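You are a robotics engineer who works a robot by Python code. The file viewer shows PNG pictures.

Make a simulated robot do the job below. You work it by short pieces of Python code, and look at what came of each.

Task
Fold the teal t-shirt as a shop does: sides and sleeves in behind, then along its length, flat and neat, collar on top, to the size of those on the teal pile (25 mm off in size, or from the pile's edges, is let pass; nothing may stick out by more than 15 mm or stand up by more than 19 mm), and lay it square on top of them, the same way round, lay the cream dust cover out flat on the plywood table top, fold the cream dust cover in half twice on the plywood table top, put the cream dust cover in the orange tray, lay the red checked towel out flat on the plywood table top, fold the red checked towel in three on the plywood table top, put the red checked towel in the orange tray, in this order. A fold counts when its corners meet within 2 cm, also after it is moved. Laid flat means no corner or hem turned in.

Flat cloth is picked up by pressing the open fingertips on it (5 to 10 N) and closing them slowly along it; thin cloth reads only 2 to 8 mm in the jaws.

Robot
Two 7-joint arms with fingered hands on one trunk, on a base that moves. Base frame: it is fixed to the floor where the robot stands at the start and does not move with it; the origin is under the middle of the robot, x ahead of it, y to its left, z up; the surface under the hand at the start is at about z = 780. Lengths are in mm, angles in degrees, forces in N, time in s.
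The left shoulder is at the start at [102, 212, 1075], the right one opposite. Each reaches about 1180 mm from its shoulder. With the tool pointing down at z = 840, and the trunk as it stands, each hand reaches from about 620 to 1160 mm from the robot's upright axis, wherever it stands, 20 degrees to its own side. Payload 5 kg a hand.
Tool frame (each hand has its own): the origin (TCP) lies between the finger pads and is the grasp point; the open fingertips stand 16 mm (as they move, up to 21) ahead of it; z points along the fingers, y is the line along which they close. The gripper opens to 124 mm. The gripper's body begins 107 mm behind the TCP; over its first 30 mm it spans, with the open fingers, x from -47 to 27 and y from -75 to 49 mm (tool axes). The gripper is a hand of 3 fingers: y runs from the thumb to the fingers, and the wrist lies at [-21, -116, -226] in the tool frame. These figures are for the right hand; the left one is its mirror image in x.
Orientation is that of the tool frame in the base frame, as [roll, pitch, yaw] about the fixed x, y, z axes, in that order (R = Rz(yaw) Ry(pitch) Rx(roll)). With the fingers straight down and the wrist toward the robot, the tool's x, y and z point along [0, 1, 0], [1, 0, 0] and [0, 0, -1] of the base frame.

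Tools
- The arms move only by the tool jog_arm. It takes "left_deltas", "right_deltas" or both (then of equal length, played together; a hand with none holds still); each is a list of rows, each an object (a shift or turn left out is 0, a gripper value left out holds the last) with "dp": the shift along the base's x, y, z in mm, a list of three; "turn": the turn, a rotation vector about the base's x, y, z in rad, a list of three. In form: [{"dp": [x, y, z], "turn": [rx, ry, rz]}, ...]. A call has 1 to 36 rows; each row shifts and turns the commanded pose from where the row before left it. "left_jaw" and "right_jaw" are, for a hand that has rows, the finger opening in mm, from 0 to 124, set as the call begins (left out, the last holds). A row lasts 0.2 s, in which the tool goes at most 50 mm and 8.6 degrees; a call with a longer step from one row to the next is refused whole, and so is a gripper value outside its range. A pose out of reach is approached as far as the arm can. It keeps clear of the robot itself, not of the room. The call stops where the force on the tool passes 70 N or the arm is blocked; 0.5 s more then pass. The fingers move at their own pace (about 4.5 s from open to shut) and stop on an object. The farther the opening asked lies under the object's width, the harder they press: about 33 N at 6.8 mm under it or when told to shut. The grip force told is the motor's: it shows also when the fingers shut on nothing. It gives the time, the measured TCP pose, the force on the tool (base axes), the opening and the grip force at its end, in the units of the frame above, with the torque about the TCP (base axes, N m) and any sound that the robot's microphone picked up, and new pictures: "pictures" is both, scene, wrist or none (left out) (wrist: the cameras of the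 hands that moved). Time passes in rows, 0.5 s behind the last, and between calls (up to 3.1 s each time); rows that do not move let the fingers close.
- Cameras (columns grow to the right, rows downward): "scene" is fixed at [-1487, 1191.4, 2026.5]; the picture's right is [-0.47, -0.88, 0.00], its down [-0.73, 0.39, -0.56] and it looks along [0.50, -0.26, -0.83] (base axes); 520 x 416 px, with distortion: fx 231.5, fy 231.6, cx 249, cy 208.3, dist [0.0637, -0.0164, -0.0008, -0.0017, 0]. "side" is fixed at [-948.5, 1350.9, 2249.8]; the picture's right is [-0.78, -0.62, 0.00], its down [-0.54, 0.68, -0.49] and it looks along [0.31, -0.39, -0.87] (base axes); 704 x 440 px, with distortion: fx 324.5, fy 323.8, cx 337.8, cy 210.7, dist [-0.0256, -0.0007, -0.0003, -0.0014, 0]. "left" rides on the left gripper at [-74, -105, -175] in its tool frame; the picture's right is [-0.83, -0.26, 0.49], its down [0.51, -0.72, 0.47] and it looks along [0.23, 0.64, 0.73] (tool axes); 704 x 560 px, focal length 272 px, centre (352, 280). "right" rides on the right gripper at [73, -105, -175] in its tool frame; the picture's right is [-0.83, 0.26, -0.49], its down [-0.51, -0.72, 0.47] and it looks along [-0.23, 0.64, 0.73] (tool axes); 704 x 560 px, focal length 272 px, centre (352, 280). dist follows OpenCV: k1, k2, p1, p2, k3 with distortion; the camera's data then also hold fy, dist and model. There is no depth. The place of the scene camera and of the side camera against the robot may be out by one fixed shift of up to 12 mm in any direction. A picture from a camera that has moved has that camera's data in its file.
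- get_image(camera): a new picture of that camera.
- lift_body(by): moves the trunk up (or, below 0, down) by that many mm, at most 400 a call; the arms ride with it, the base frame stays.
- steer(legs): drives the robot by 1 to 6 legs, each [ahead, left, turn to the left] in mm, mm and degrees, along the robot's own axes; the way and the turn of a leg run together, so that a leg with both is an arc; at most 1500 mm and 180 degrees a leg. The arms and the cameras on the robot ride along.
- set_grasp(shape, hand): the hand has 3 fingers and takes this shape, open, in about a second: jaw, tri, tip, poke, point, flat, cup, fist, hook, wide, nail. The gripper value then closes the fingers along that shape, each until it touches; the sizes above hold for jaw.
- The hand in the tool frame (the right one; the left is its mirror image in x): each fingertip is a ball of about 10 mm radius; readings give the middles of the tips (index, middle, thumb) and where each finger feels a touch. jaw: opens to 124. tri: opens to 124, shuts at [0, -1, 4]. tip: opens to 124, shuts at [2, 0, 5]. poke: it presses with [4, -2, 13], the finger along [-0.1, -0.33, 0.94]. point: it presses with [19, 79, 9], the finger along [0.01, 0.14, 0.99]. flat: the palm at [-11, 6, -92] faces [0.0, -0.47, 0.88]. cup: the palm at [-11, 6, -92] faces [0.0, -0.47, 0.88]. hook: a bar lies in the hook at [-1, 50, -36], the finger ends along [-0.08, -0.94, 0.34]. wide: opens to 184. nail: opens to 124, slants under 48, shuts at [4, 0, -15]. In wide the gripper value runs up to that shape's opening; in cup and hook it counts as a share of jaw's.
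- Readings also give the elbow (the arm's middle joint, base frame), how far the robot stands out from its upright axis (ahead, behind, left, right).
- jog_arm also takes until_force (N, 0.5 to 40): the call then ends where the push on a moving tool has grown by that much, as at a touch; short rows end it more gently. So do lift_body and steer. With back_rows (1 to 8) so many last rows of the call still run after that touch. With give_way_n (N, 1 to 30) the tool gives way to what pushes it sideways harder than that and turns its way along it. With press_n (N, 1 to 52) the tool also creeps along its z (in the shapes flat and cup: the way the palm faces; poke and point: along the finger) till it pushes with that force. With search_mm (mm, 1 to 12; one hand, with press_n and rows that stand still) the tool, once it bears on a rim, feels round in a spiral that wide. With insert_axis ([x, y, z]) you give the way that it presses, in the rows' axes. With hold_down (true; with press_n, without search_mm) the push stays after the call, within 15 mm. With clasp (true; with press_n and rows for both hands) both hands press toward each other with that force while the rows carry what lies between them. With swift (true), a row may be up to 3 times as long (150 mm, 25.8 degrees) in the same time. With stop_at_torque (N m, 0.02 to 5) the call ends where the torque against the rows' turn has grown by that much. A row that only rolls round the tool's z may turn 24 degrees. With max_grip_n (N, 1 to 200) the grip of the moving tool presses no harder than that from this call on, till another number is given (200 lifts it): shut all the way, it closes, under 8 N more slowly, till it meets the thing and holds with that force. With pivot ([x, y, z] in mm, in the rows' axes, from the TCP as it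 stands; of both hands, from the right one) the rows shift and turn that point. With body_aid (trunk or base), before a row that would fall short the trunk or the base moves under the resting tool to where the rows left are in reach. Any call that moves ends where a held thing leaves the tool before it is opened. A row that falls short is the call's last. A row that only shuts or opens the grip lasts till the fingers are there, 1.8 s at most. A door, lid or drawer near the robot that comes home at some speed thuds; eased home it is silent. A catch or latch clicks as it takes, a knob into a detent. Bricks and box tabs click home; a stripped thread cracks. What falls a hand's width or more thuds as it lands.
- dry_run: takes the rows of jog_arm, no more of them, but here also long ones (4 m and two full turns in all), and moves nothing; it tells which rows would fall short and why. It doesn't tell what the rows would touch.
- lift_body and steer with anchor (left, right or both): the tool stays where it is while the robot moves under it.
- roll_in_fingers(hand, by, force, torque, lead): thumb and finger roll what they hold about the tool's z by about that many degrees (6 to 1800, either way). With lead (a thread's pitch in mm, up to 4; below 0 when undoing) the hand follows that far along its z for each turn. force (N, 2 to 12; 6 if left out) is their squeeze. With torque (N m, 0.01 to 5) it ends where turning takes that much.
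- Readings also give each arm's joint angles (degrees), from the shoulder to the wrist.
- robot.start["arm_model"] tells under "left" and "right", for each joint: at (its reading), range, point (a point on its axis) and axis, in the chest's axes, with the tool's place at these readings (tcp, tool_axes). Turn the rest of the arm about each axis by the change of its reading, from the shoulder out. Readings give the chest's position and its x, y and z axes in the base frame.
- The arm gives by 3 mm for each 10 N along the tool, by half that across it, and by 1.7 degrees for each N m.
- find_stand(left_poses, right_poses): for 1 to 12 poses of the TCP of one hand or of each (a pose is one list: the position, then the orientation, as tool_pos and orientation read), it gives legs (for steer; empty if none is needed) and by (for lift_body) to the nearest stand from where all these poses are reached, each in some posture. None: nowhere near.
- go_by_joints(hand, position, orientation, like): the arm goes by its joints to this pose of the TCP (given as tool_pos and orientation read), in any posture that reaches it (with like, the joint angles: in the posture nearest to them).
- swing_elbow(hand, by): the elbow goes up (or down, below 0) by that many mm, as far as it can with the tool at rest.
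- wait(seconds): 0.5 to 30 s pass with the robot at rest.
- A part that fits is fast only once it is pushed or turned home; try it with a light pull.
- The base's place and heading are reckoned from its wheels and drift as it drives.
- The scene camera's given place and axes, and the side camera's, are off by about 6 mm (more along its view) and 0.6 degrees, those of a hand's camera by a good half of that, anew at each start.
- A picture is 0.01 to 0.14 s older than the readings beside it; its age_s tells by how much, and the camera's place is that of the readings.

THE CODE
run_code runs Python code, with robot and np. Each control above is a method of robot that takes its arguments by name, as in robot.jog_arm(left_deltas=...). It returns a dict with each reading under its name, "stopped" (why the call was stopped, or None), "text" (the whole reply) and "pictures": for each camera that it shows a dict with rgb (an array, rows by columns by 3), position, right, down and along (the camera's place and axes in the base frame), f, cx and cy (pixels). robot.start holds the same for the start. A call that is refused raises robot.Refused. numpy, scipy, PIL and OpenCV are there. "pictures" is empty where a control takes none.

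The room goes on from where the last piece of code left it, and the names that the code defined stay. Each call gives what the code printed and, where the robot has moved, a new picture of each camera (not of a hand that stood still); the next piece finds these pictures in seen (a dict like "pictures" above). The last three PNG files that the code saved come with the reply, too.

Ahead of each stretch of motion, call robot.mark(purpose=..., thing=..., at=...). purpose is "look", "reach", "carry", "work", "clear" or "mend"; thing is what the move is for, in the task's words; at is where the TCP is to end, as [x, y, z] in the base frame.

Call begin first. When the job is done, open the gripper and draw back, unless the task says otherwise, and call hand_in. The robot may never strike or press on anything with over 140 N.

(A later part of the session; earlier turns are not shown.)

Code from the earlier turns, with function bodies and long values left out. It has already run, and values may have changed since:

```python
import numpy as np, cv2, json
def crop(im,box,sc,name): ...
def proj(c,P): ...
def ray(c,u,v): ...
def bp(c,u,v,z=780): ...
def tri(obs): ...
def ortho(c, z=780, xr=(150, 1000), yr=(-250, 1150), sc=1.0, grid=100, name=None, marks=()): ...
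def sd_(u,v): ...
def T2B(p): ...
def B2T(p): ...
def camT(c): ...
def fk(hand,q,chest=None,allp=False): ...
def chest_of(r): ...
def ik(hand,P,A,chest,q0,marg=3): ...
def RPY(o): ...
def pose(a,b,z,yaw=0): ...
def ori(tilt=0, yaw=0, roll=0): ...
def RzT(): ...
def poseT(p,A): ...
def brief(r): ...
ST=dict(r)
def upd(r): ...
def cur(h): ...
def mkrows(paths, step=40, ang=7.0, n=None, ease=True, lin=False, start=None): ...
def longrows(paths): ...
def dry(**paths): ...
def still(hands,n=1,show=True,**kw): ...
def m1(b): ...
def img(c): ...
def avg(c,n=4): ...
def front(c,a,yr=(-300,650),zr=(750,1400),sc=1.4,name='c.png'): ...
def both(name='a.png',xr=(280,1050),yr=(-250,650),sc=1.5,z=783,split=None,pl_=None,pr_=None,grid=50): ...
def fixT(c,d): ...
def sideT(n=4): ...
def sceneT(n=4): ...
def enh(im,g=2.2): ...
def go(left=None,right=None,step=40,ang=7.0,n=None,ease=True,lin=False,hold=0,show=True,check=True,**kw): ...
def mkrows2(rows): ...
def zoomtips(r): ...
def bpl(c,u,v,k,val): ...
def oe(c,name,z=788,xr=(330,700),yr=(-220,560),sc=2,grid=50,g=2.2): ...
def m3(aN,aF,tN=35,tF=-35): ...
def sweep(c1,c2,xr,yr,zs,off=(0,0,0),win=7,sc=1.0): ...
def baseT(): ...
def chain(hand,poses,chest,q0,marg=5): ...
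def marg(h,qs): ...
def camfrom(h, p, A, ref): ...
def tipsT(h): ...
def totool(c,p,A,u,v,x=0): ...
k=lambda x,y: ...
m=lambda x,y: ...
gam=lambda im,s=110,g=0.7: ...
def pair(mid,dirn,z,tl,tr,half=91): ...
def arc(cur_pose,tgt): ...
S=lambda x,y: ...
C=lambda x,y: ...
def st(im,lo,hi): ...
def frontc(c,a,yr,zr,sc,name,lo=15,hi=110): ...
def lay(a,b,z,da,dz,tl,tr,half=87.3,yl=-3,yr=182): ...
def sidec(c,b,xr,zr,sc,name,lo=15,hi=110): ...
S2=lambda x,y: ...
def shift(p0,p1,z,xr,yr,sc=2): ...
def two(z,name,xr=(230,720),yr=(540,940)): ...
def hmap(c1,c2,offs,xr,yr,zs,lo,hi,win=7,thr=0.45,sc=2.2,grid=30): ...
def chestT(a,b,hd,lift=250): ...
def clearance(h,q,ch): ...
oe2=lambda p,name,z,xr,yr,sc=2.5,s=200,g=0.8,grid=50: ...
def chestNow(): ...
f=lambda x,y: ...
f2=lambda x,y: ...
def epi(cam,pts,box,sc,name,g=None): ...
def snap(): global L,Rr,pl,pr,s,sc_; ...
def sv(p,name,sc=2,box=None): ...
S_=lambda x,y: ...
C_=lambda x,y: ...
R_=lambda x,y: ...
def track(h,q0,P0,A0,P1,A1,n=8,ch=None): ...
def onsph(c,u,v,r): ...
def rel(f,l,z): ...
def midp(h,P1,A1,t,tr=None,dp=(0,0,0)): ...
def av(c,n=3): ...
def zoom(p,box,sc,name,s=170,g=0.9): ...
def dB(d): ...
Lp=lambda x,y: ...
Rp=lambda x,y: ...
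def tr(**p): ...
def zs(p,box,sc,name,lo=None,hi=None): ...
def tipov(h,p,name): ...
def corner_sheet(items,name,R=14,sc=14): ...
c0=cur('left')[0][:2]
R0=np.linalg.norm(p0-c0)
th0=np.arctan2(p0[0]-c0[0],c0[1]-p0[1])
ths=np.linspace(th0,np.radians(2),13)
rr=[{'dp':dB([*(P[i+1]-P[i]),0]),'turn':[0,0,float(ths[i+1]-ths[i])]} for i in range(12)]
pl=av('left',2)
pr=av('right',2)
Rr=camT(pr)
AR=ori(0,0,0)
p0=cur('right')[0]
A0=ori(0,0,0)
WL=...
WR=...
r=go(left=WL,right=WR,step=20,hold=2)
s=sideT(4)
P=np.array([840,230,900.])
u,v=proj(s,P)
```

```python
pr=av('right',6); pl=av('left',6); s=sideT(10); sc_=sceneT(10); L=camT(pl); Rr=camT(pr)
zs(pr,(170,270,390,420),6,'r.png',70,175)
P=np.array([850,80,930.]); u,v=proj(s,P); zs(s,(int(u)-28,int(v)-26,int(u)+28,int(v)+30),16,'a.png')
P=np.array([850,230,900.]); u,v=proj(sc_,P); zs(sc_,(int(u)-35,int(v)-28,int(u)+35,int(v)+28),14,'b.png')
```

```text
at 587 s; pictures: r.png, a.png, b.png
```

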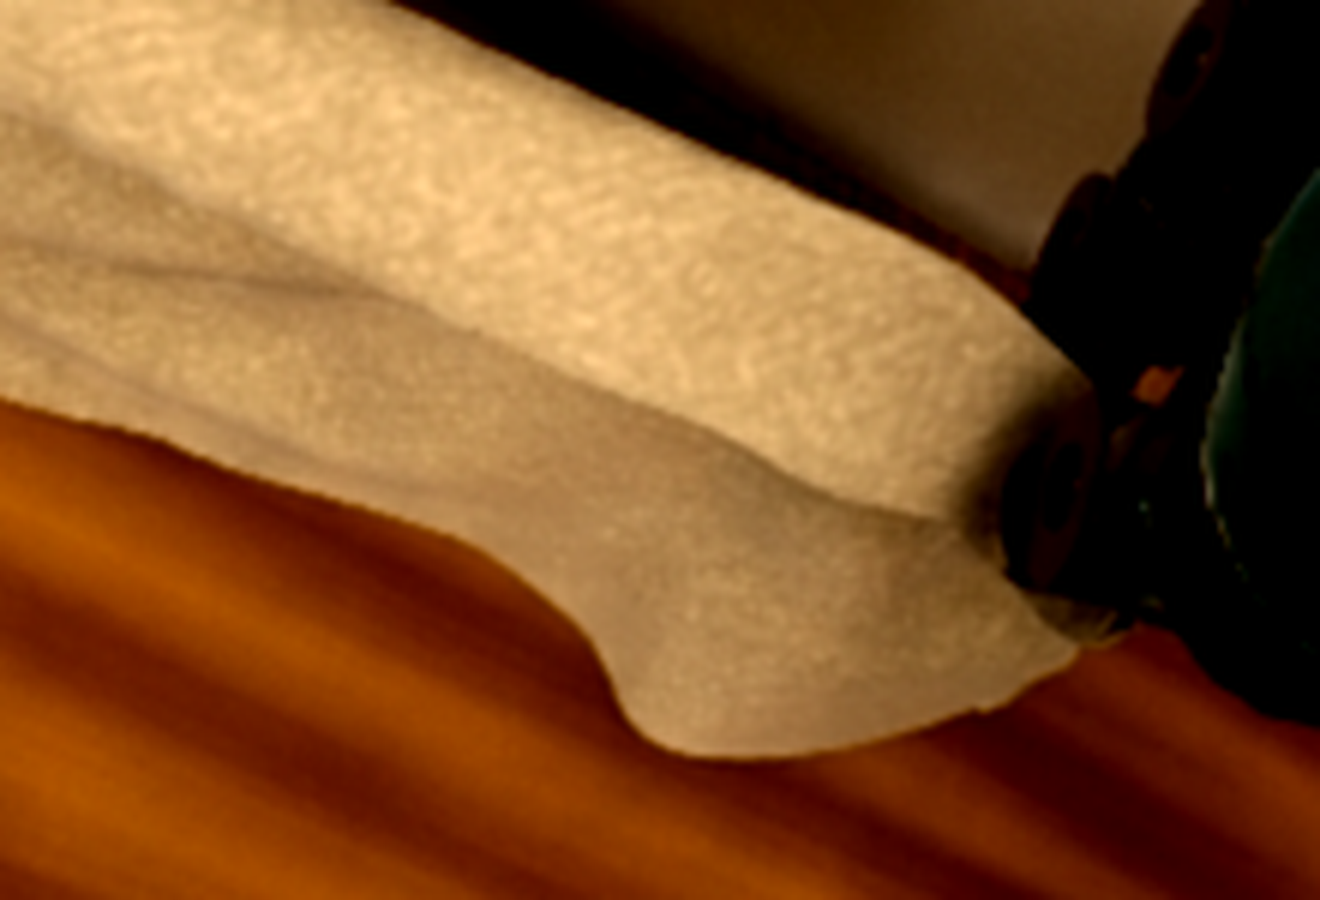

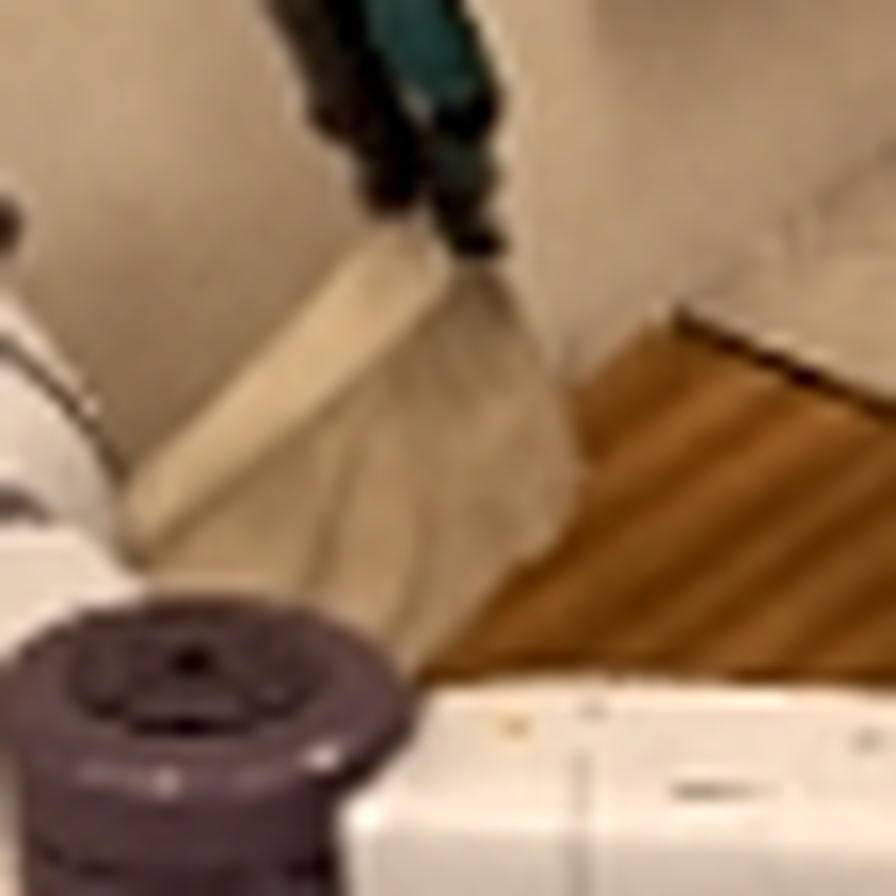

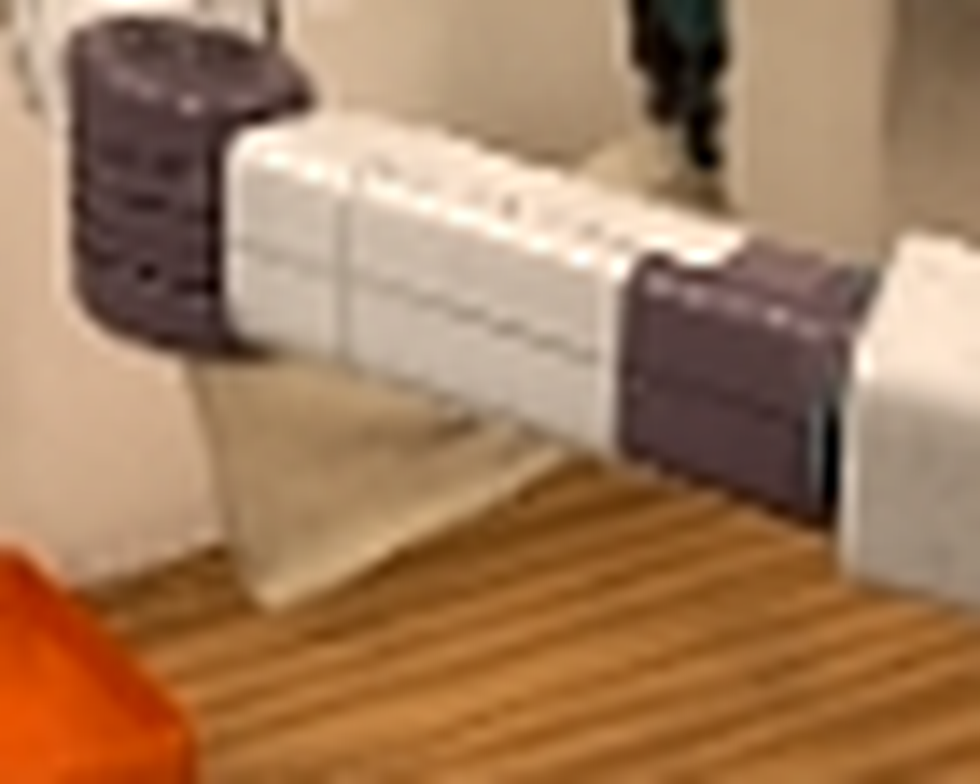

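```python
P=np.array([850,80,930.]); u,v=proj(s,P); so=(int(u)-28,int(v)-26)
P=np.array([850,230,900.]); u,v=proj(sc_,P); co=(int(u)-35,int(v)-28)
S_=lambda x,y:(s,so[0]+x/16-0.5,so[1]+y/16-0.5)
C_=lambda x,y:(sc_,co[0]+x/14-0.5,co[1]+y/14-0.5)
print('TCP in side',(np.array(proj(s,cur('right')[0]))+.5-so)*16)
print('lobe',tri([(Rr,283,396),S_(572,515)]))
print('edge',tri([(Rr,250,361),S_(500,580)]))
print('NL',tri([(L,434.5,393.5),C_(272,610)]))
for z in (830,850,870,890,910):
    print(z,bp(Rr,283,396,z).round(),(np.array(proj(s,bp(Rr,283,396,z)))+.5-so)*16)
```

```text
TCP in side [455.21510691 181.5247276 ]
lobe (array([824.15005649,  55.62968592, 890.38878782]), [array([-0.8, -1.8]), array([ 0.3, -0.1])])
edge (array([840.66576928,  98.38154152, 878.53142487]), [array([1.1, 4.5]), array([-0.8, -0. ])])
NL (array([834.34091032, 429.41271856, 820.95605062]), [array([-7.7, -1.3]), array([1. , 0.3])])
830 [838.  41. 830.] [609.38035512 612.61521556]
850 [833.  45. 850.] [600.31930383 580.30271689]
870 [828.  50. 870.] [591.09571966 547.4058055 ]
890 [823.  54. 890.] [581.7052734  513.90875938]
910 [818.  58. 910.] [572.14348443 479.79529952]
at 587 s; pictures: none, as the robot has not moved
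```

```python
robot.mark(purpose='mend',thing='cream dust cover, first fold',at=[float(x) for x in T2B(np.array([810,50,812.]))])
WL=[(np.array([a,426.,z]),A0) for a,z in [(520,1032)]]; WR=[(np.array([a,50.,z]),A0) for a,z in [(520,1000)]]
r=go(left=WL,right=WR,step=28,hold=2,show=False)
pl_=[(590,1005),(665,965),(740,895),(805,835),(850,812)]
pr_=[(585,968),(650,935),(715,878),(770,830),(812,812)]
r=go(left=[(np.array([a,427.,z]),A0) for a,z in pl_],right=[(np.array([a,49.,z]),A0) for a,z in pr_],step=18,hold=1)
snap(); s=sideT(4)
P=np.array([740,230,790.]); u,v=proj(s,P); sv(s,'a.png',10,(int(u)-50,int(v)-45,int(u)+50,int(v)+45))
```

```text
stopped: None | t 596.8
left T [849.5 427.2 811.4] ori [-179.8, 0.0, 96.2] F [0.4, -0.2, 0.4] open 0.0 grip 32.7 q [109.9, 35.2, -110.2, 60.0, 72.1, -36.1, 42.2] elb [ 350.  593. 1203.]
right T [811.6  50.  811.7] ori [-180.0, 0.0, 96.1] F [0.6, 0.3, 0.9] open 0.0 grip 32.5 q [108.8, 22.6, -106.9, 67.2, 56.6, -46.8, 63.3] elb [ 373. -232. 1191.]
at 597 s; pictures: scene, right, left, side, a.png
```

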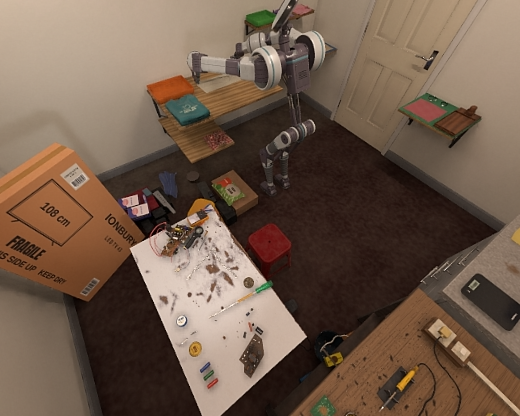

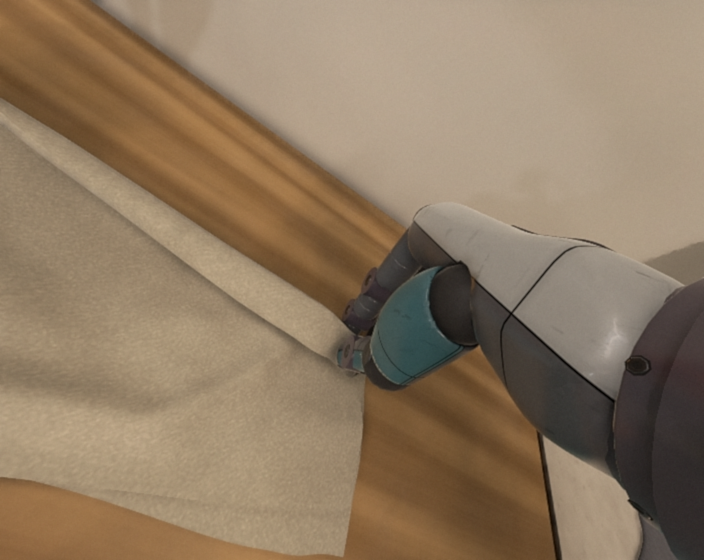

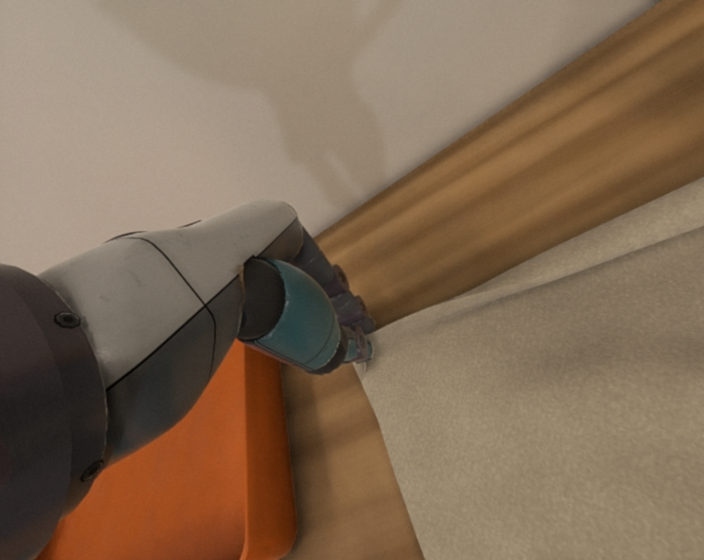

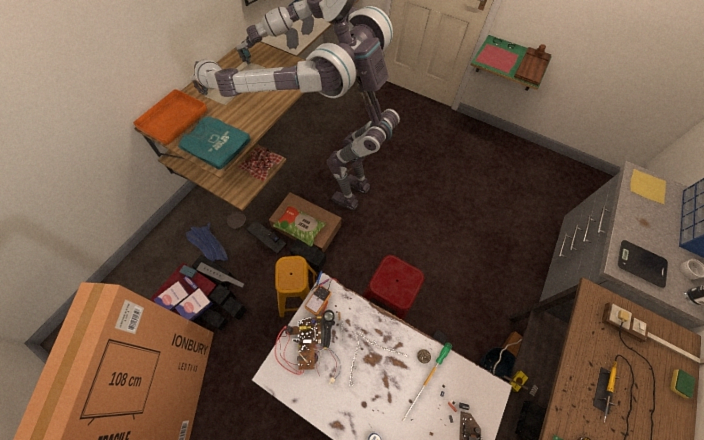

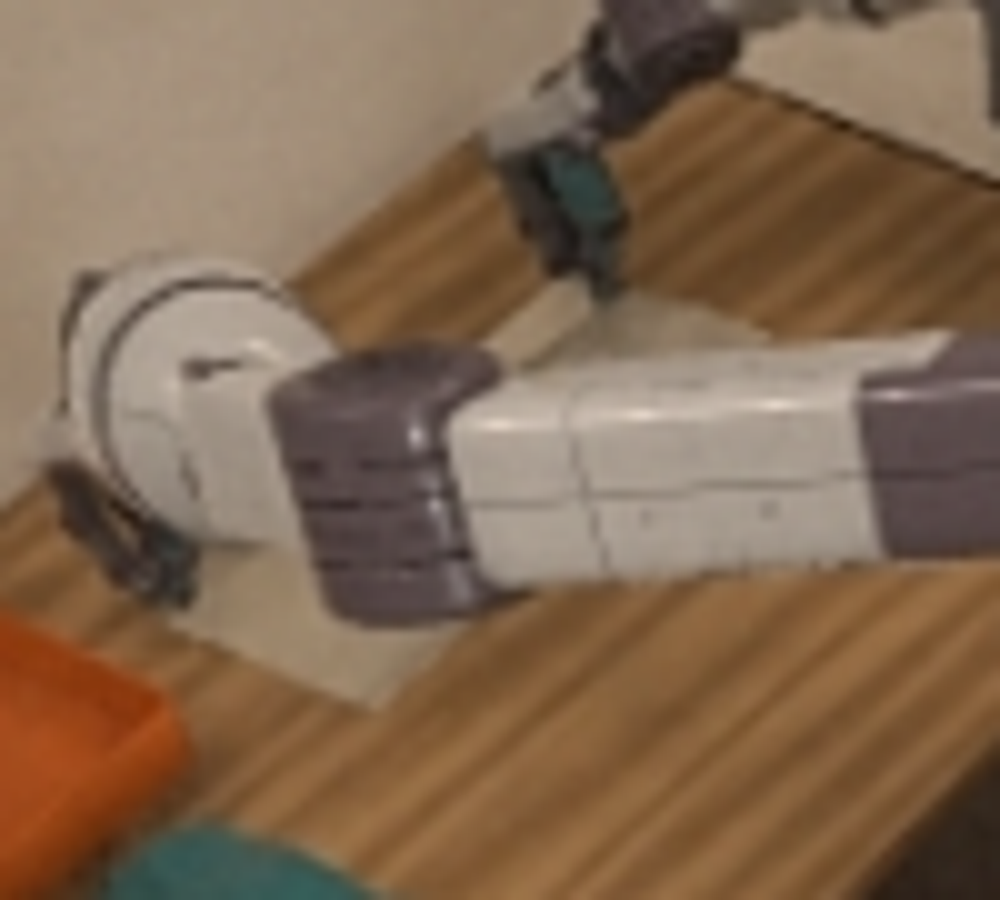

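```python
robot.mark(purpose='clear',thing='cream dust cover',at=[float(x) for x in T2B(np.array([700,40,900.]))])
r=go(left=[(np.array([853,427,810.]),A0),(np.array([868,428,809.]),A0),(np.array([895,430,812.]),A0)],right=[(np.array([816,50,810.]),A0),(np.array([840,49,808.]),A0),(np.array([880,48,810.]),A0)],n=10,left_jaw=30,right_jaw=30,show=False)
robot.mark(purpose='reach',thing='cream dust cover, upper corners',at=[float(x) for x in T2B(np.array([690,10,890.]))])
r=go(left=[(np.array([885,440,860.]),A0),(np.array([680,475,890.]),ori(-1,0,0))],right=[(np.array([870,35,860.]),A0),(np.array([690,5,890.]),A0)],step=28,left_jaw=44,right_jaw=44,hold=1)
pl=av('left',4); pr=av('right',4); L=camT(pl); Rr=camT(pr)
oe2(pl,'l.png',785,(580,920),(120,500),sc=3,s=165,g=1.3); oe2(pr,'r.png',785,(580,920),(-20,360),sc=3,s=210,g=1.3)
```

```text
stopped: None | t 602.2
left T [681.3 475.1 889.7] ori [-179.4, -0.2, 96.3] F [0.5, 0.5, 0.4] open 42.9 grip 0.2 q [120.3, 58.4, -113.0, 97.6, 57.5, -46.2, 57.8] elb [ 226.  738. 1263.]
right T [690.5   4.9 889.2] ori [179.9, 0.3, 96.7] F [0.4, -0.2, 0.2] open 43.2 grip 0.1 q [116.3, 38.6, -107.7, 96.9, 50.8, -56.6, 73.3] elb [ 315. -351. 1247.]
at 602 s; pictures: scene, right, left, side, l.png, r.png
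```

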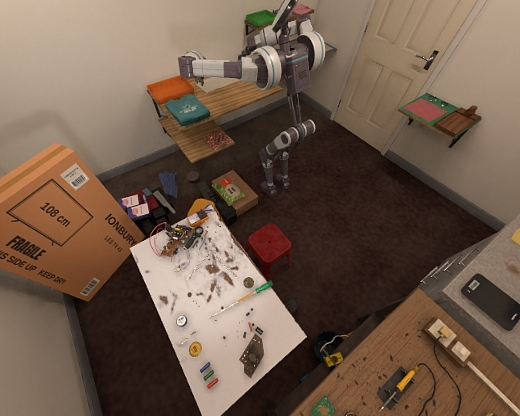

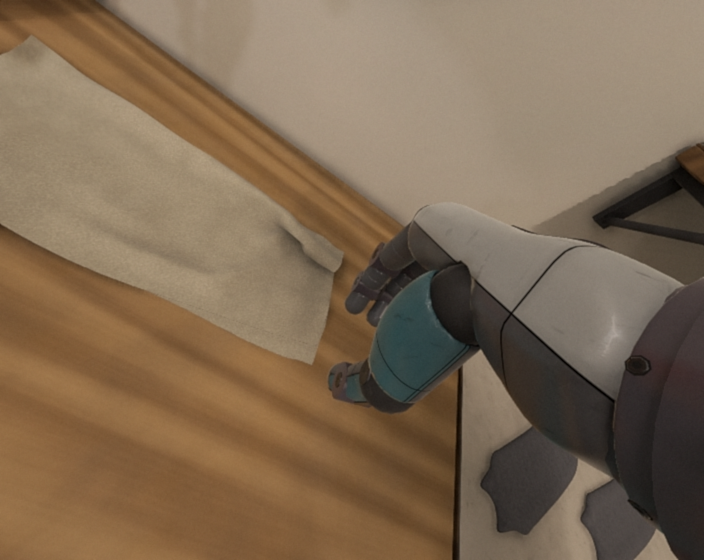

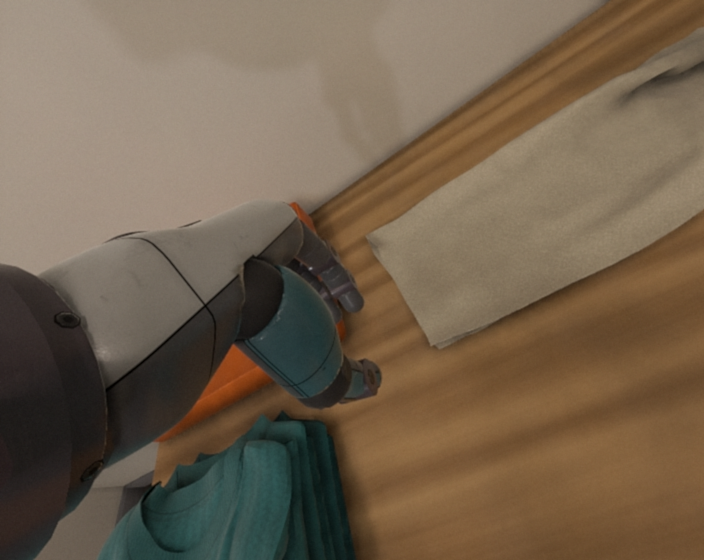

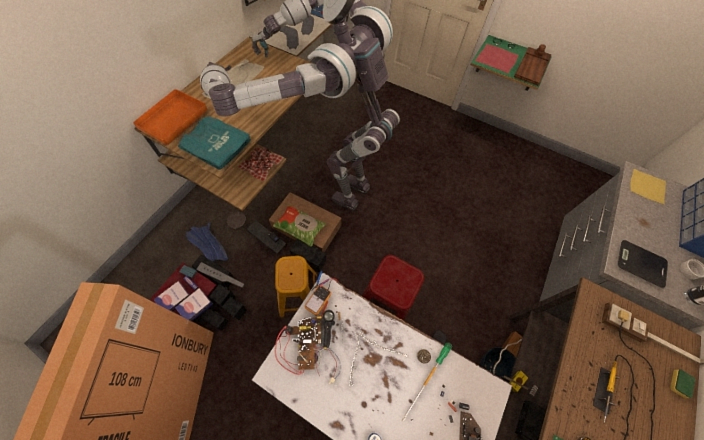

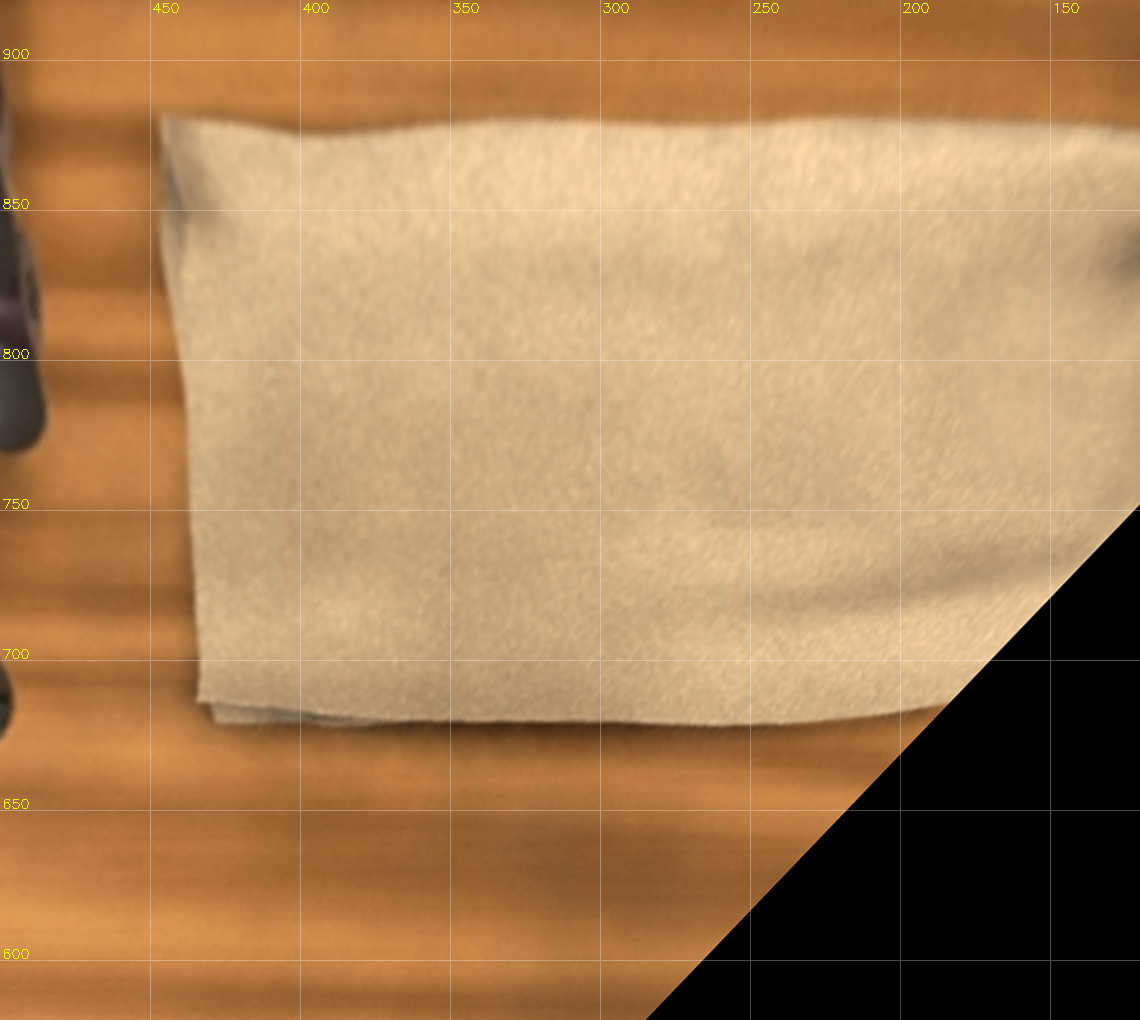

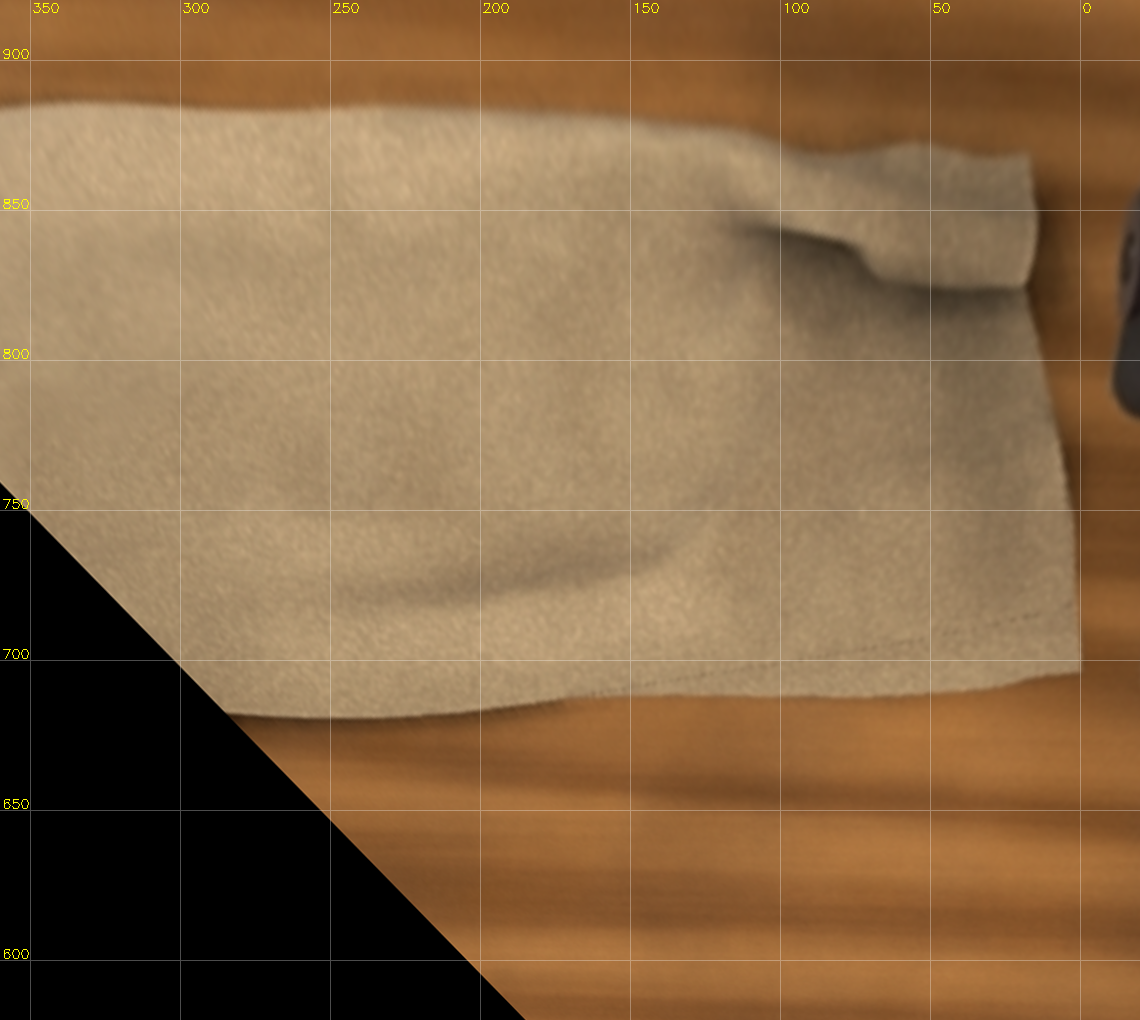

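```python
pr=av('right',12); Rr=camT(pr); pl=av('left',6); L=camT(pl)
zs(pr,(200,190,360,380),6,'r.png',85,175)
zs(pl,(600,10,704,130),8,'l.png',50,150)
```

```text
at 602 s; pictures: r.png, l.png
```

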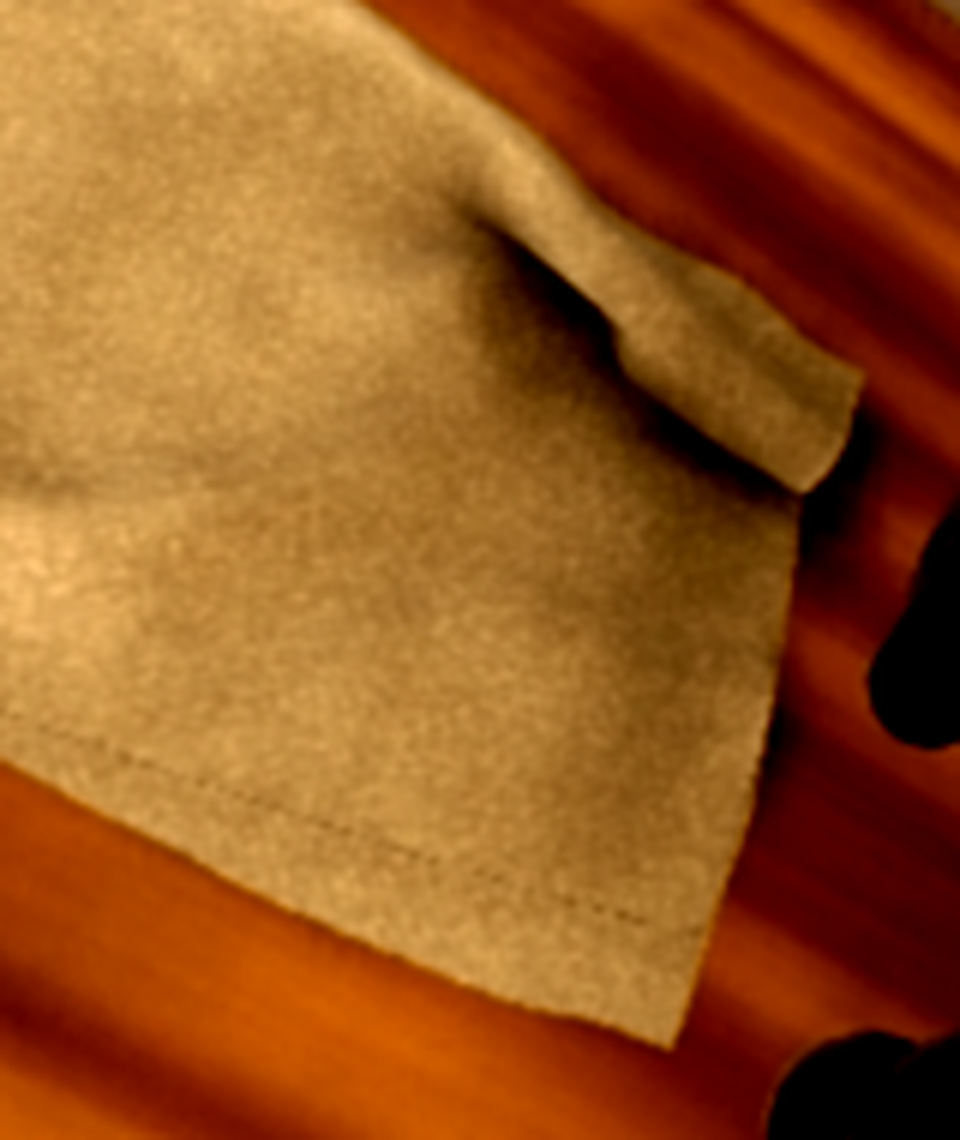

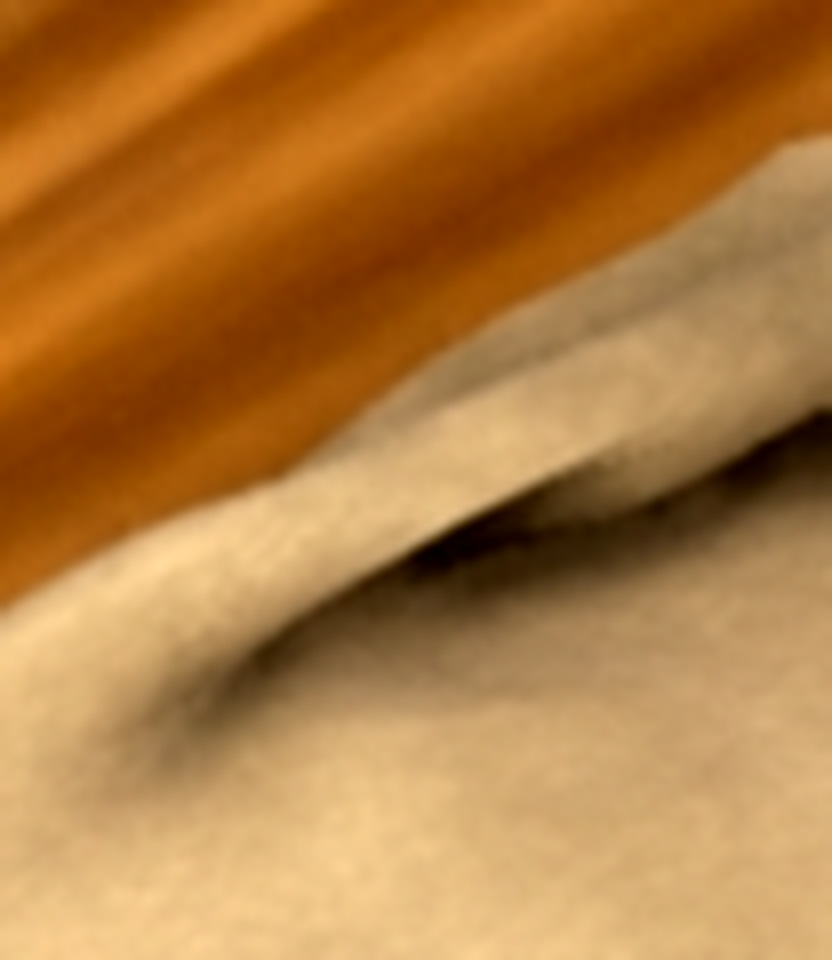

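```python
AR=ori(-1,0,0)
robot.mark(purpose='work',thing='cream dust cover, bring the right corners together',at=[float(x) for x in T2B(np.array([717,28,799.]))])
r=go(right=[(np.array([718,24,840.]),AR),(np.array([724,28,804.]),AR)],step=16,right_jaw=29)
r=still(['right'],6,press_n=4.5)
print(tipsT('right'),r.get('right_touch'))
pr=av('right',6); Rr=camT(pr); zs(pr,(250,270,400,420),7,'r.png',50,175)
```

```text
stopped: None | t 604.5
left T [681.  475.3 890.3] ori [-179.3, -0.2, 96.3] F [0.3, 0.4, 0.3] open 42.9 grip 0.1 q [120.1, 58.2, -113.1, 97.5, 57.6, -46.1, 57.8] elb [ 226.  737. 1264.]
right T [724.   27.8 805.1] ori [-179.0, 0.0, 96.2] F [0.4, -0.2, 0.6] open 30.6 grip 0.0 q [109.6, 31.8, -108.6, 85.4, 48.8, -51.3, 73.7] elb [ 342. -302. 1201.]
stopped: None | t 606.0
left T [680.8 475.3 890.5] ori [-179.3, -0.2, 96.3] F [0.4, 0.6, 0.5] open 42.9 grip 0.0 q [120.1, 58.2, -113.1, 97.5, 57.6, -46.1, 57.8] elb [ 226.  737. 1264.]
right T [723.6  28.1 798.5] ori [-179.2, -0.1, 96.1] F [0.6, -0.3, 3.9] open 30.6 grip 0.0 q [109.0, 31.6, -108.5, 85.1, 48.0, -51.0, 74.1] elb [ 342. -301. 1196.]
[[747.1  35.9 793.4]
 [747.8  12.5 793.5]
 [697.4  28.8 796.2]] None
at 606 s; pictures: scene, right, side, r.png
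```

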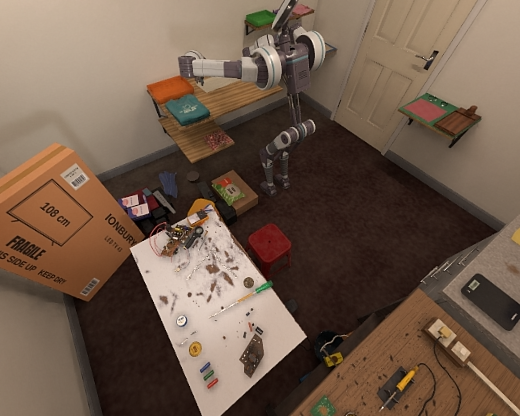

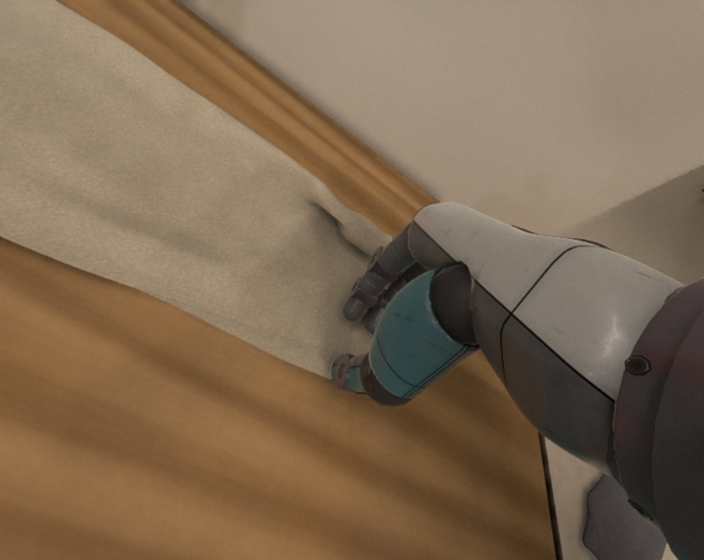

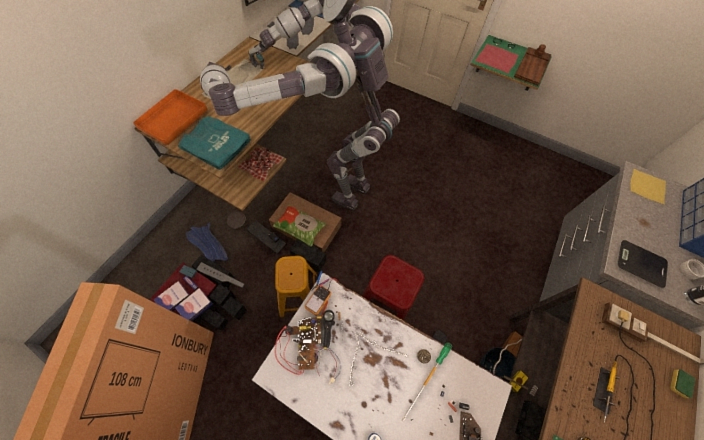

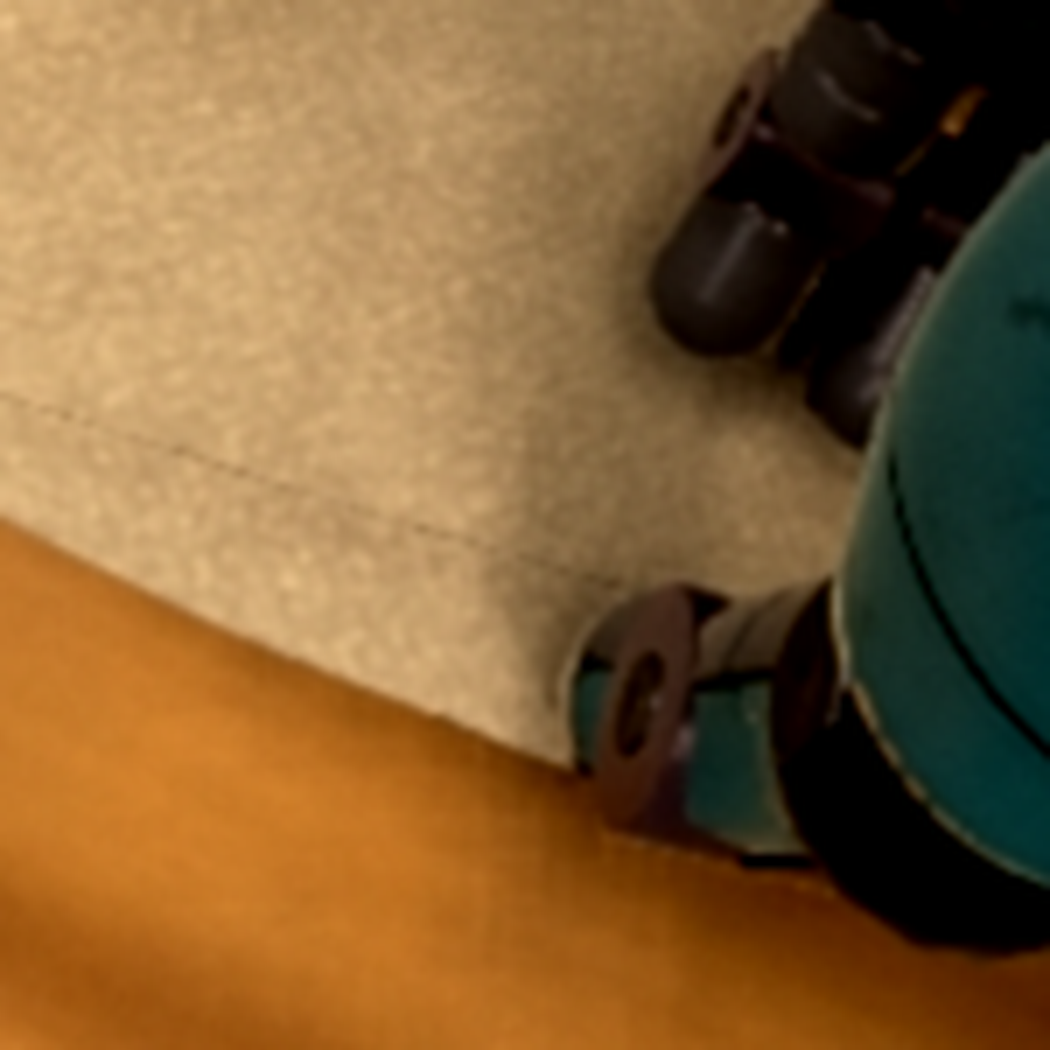

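```python
snap()
print(cur('right'),cur('left'))
print(tipsT('right'))
sv(pr,'r.png',2,(0,0,704,560))
sv(pl,'l.png',2,(0,0,704,560))
```

```text
(array([723.64932788,  28.06029692, 798.5       ]), array([[ 0.00349065,  0.99989652, -0.013956  ],
       [ 0.99999238, -0.00346594,  0.00179388],
       [ 0.00174533, -0.01396216, -0.999901  ]])) (array([680.76425828, 475.26696145, 890.5       ]), array([[ 3.34908420e-16,  9.99925370e-01, -1.22170008e-02],
       [ 9.99993908e-01,  4.26452913e-05,  3.49039091e-03],
       [ 3.49065142e-03, -1.22169264e-02, -9.99919278e-01]]))
[[747.1  35.9 793.4]
 [747.8  12.5 793.5]
 [697.4  28.8 796.2]]
at 606 s; pictures: r.png, l.png
```

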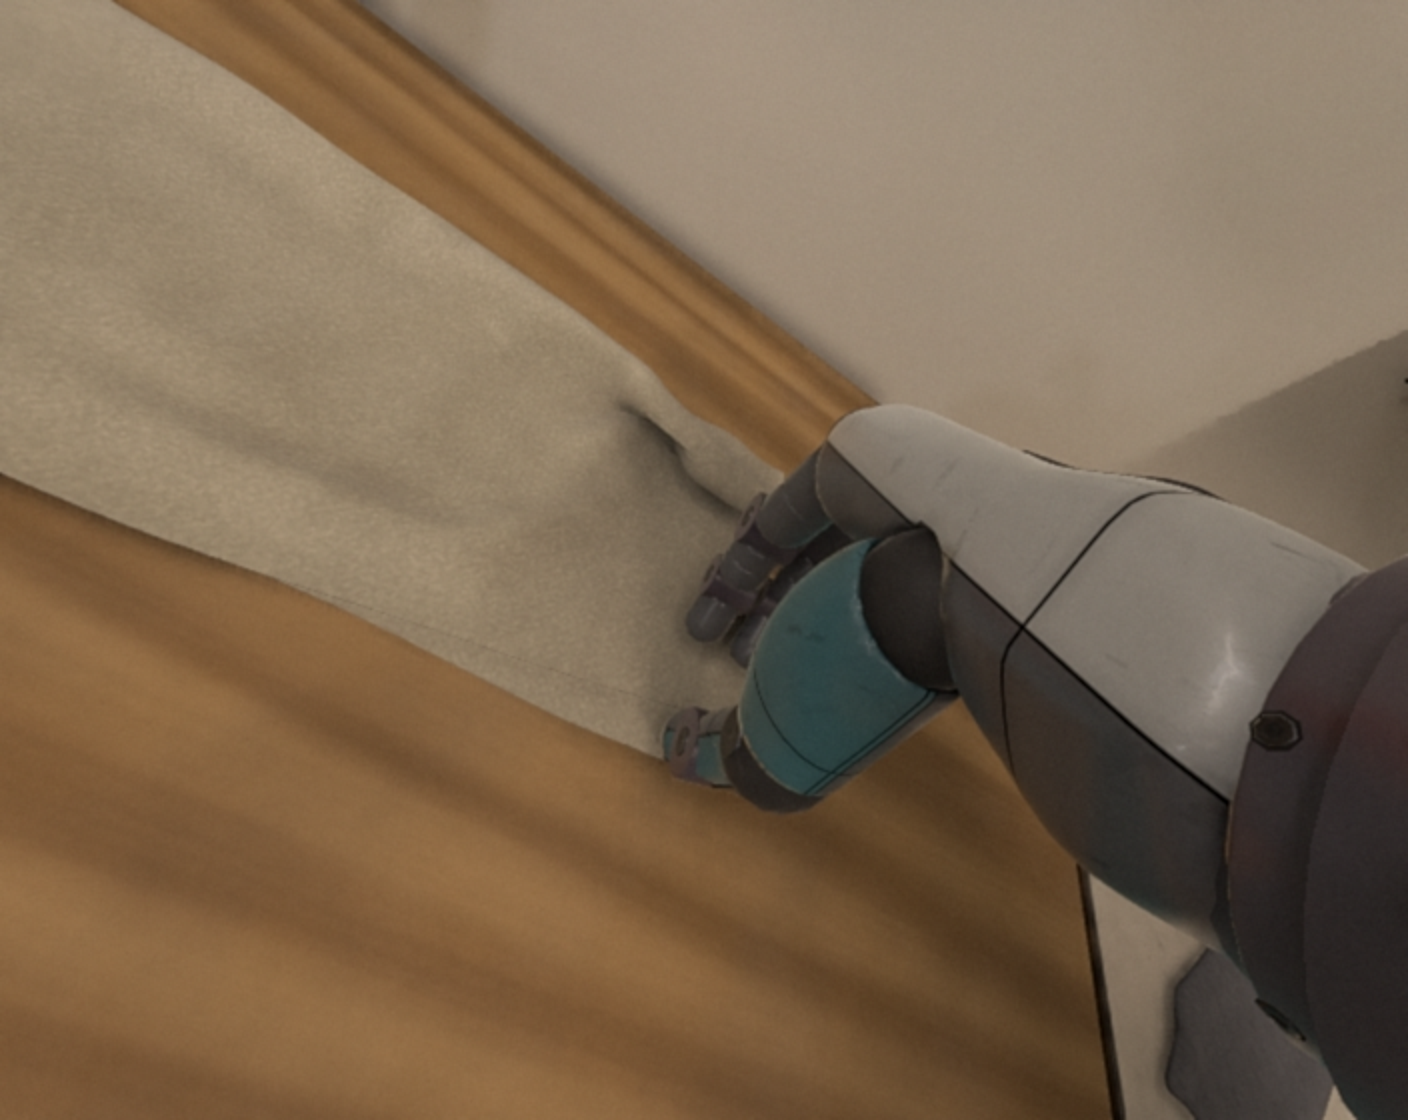

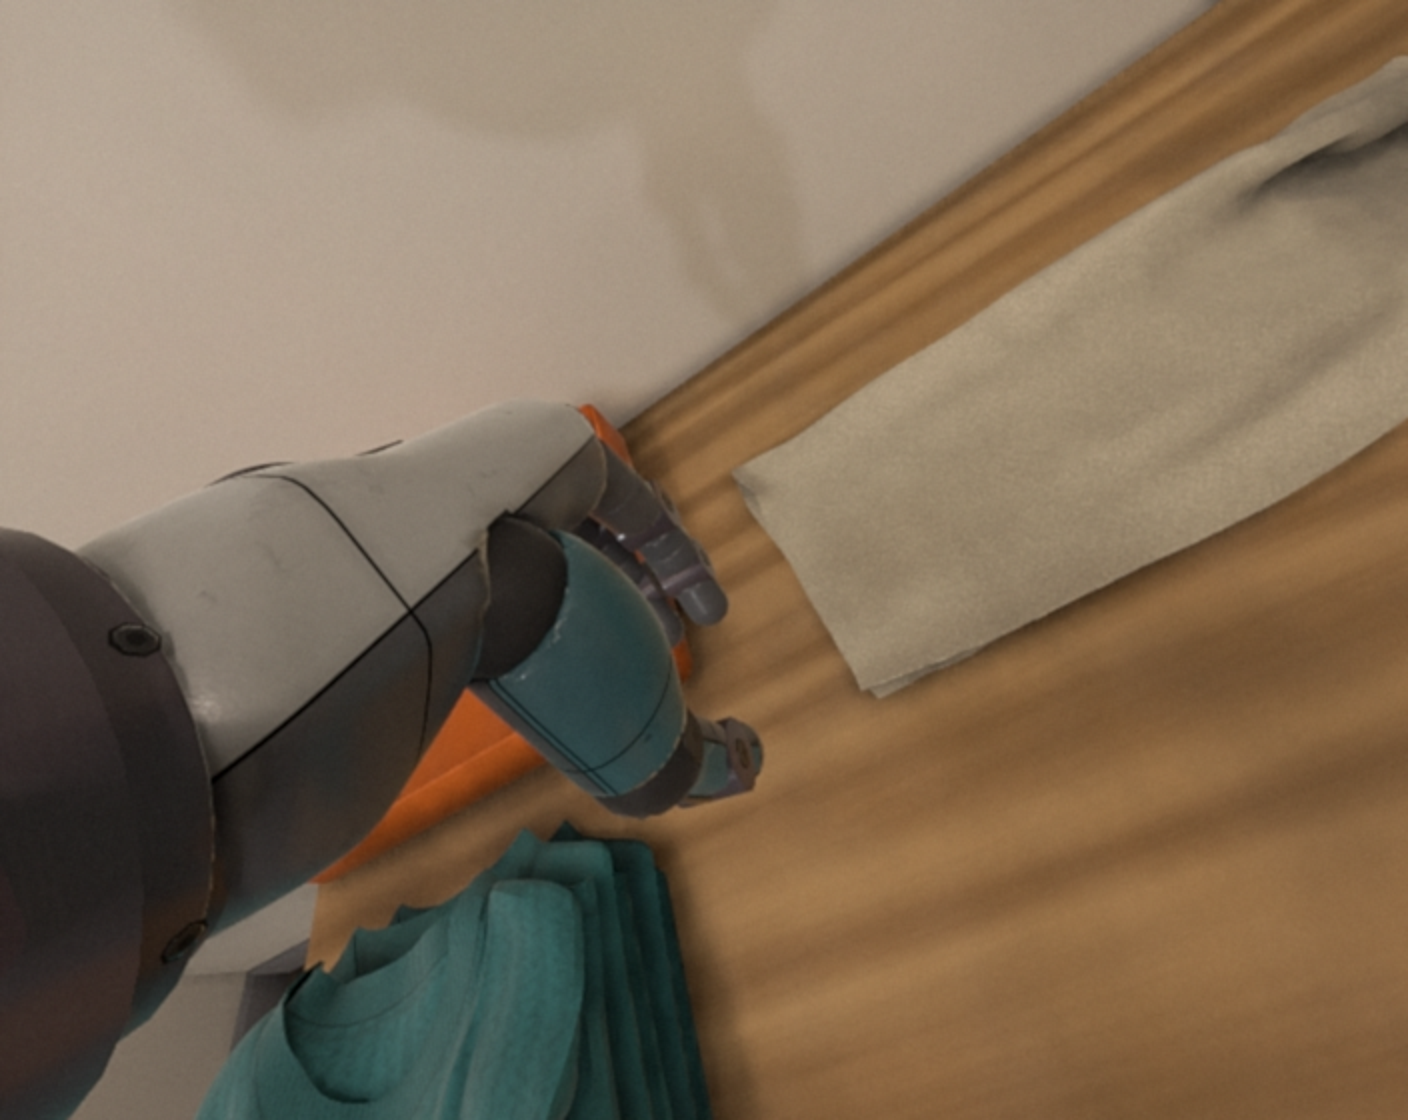

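```python
robot.mark(purpose='work',thing='cream dust cover',at=[float(x) for x in T2B(np.array([716,28,798.]))])
pr0=av('right',4)
r=upd(robot.jog_arm(right_deltas=[{'dp':dB([-2.5,0,0])}]*3+[{'dp':[0,0,0]}]*2,press_n=4,right_jaw=13))
brief(r); print(tipsT('right')); print([ (k,r[k]) for k in r if 'touch' in k])
pr=av('right',5)
zs(pr0,(200,170,420,420),4.5,'a0.png',50,175)
zs(pr,(200,170,420,420),4.5,'a1.png',50,175)
```

```text
stopped: None | t 607.6
left T [680.9 475.3 890.5] ori [-179.3, -0.2, 96.3] F [0.4, 0.5, 0.0] open 42.9 grip 0.0 q [120.1, 58.2, -113.1, 97.5, 57.6, -46.1, 57.8] elb [ 226.  737. 1264.]
right T [715.9  28.3 796.8] ori [-179.0, 0.0, 96.1] F [-0.5, -0.2, 2.5] open 11.7 grip 0.1 q [108.8, 32.2, -108.4, 86.4, 47.3, -51.6, 74.7] elb [ 340. -305. 1195.]
[[726.   37.4 793.5]
 [727.1  13.5 794. ]
 [707.9  28.9 795.8]]
[]
at 608 s; pictures: scene, right, side, a0.png, a1.png
```

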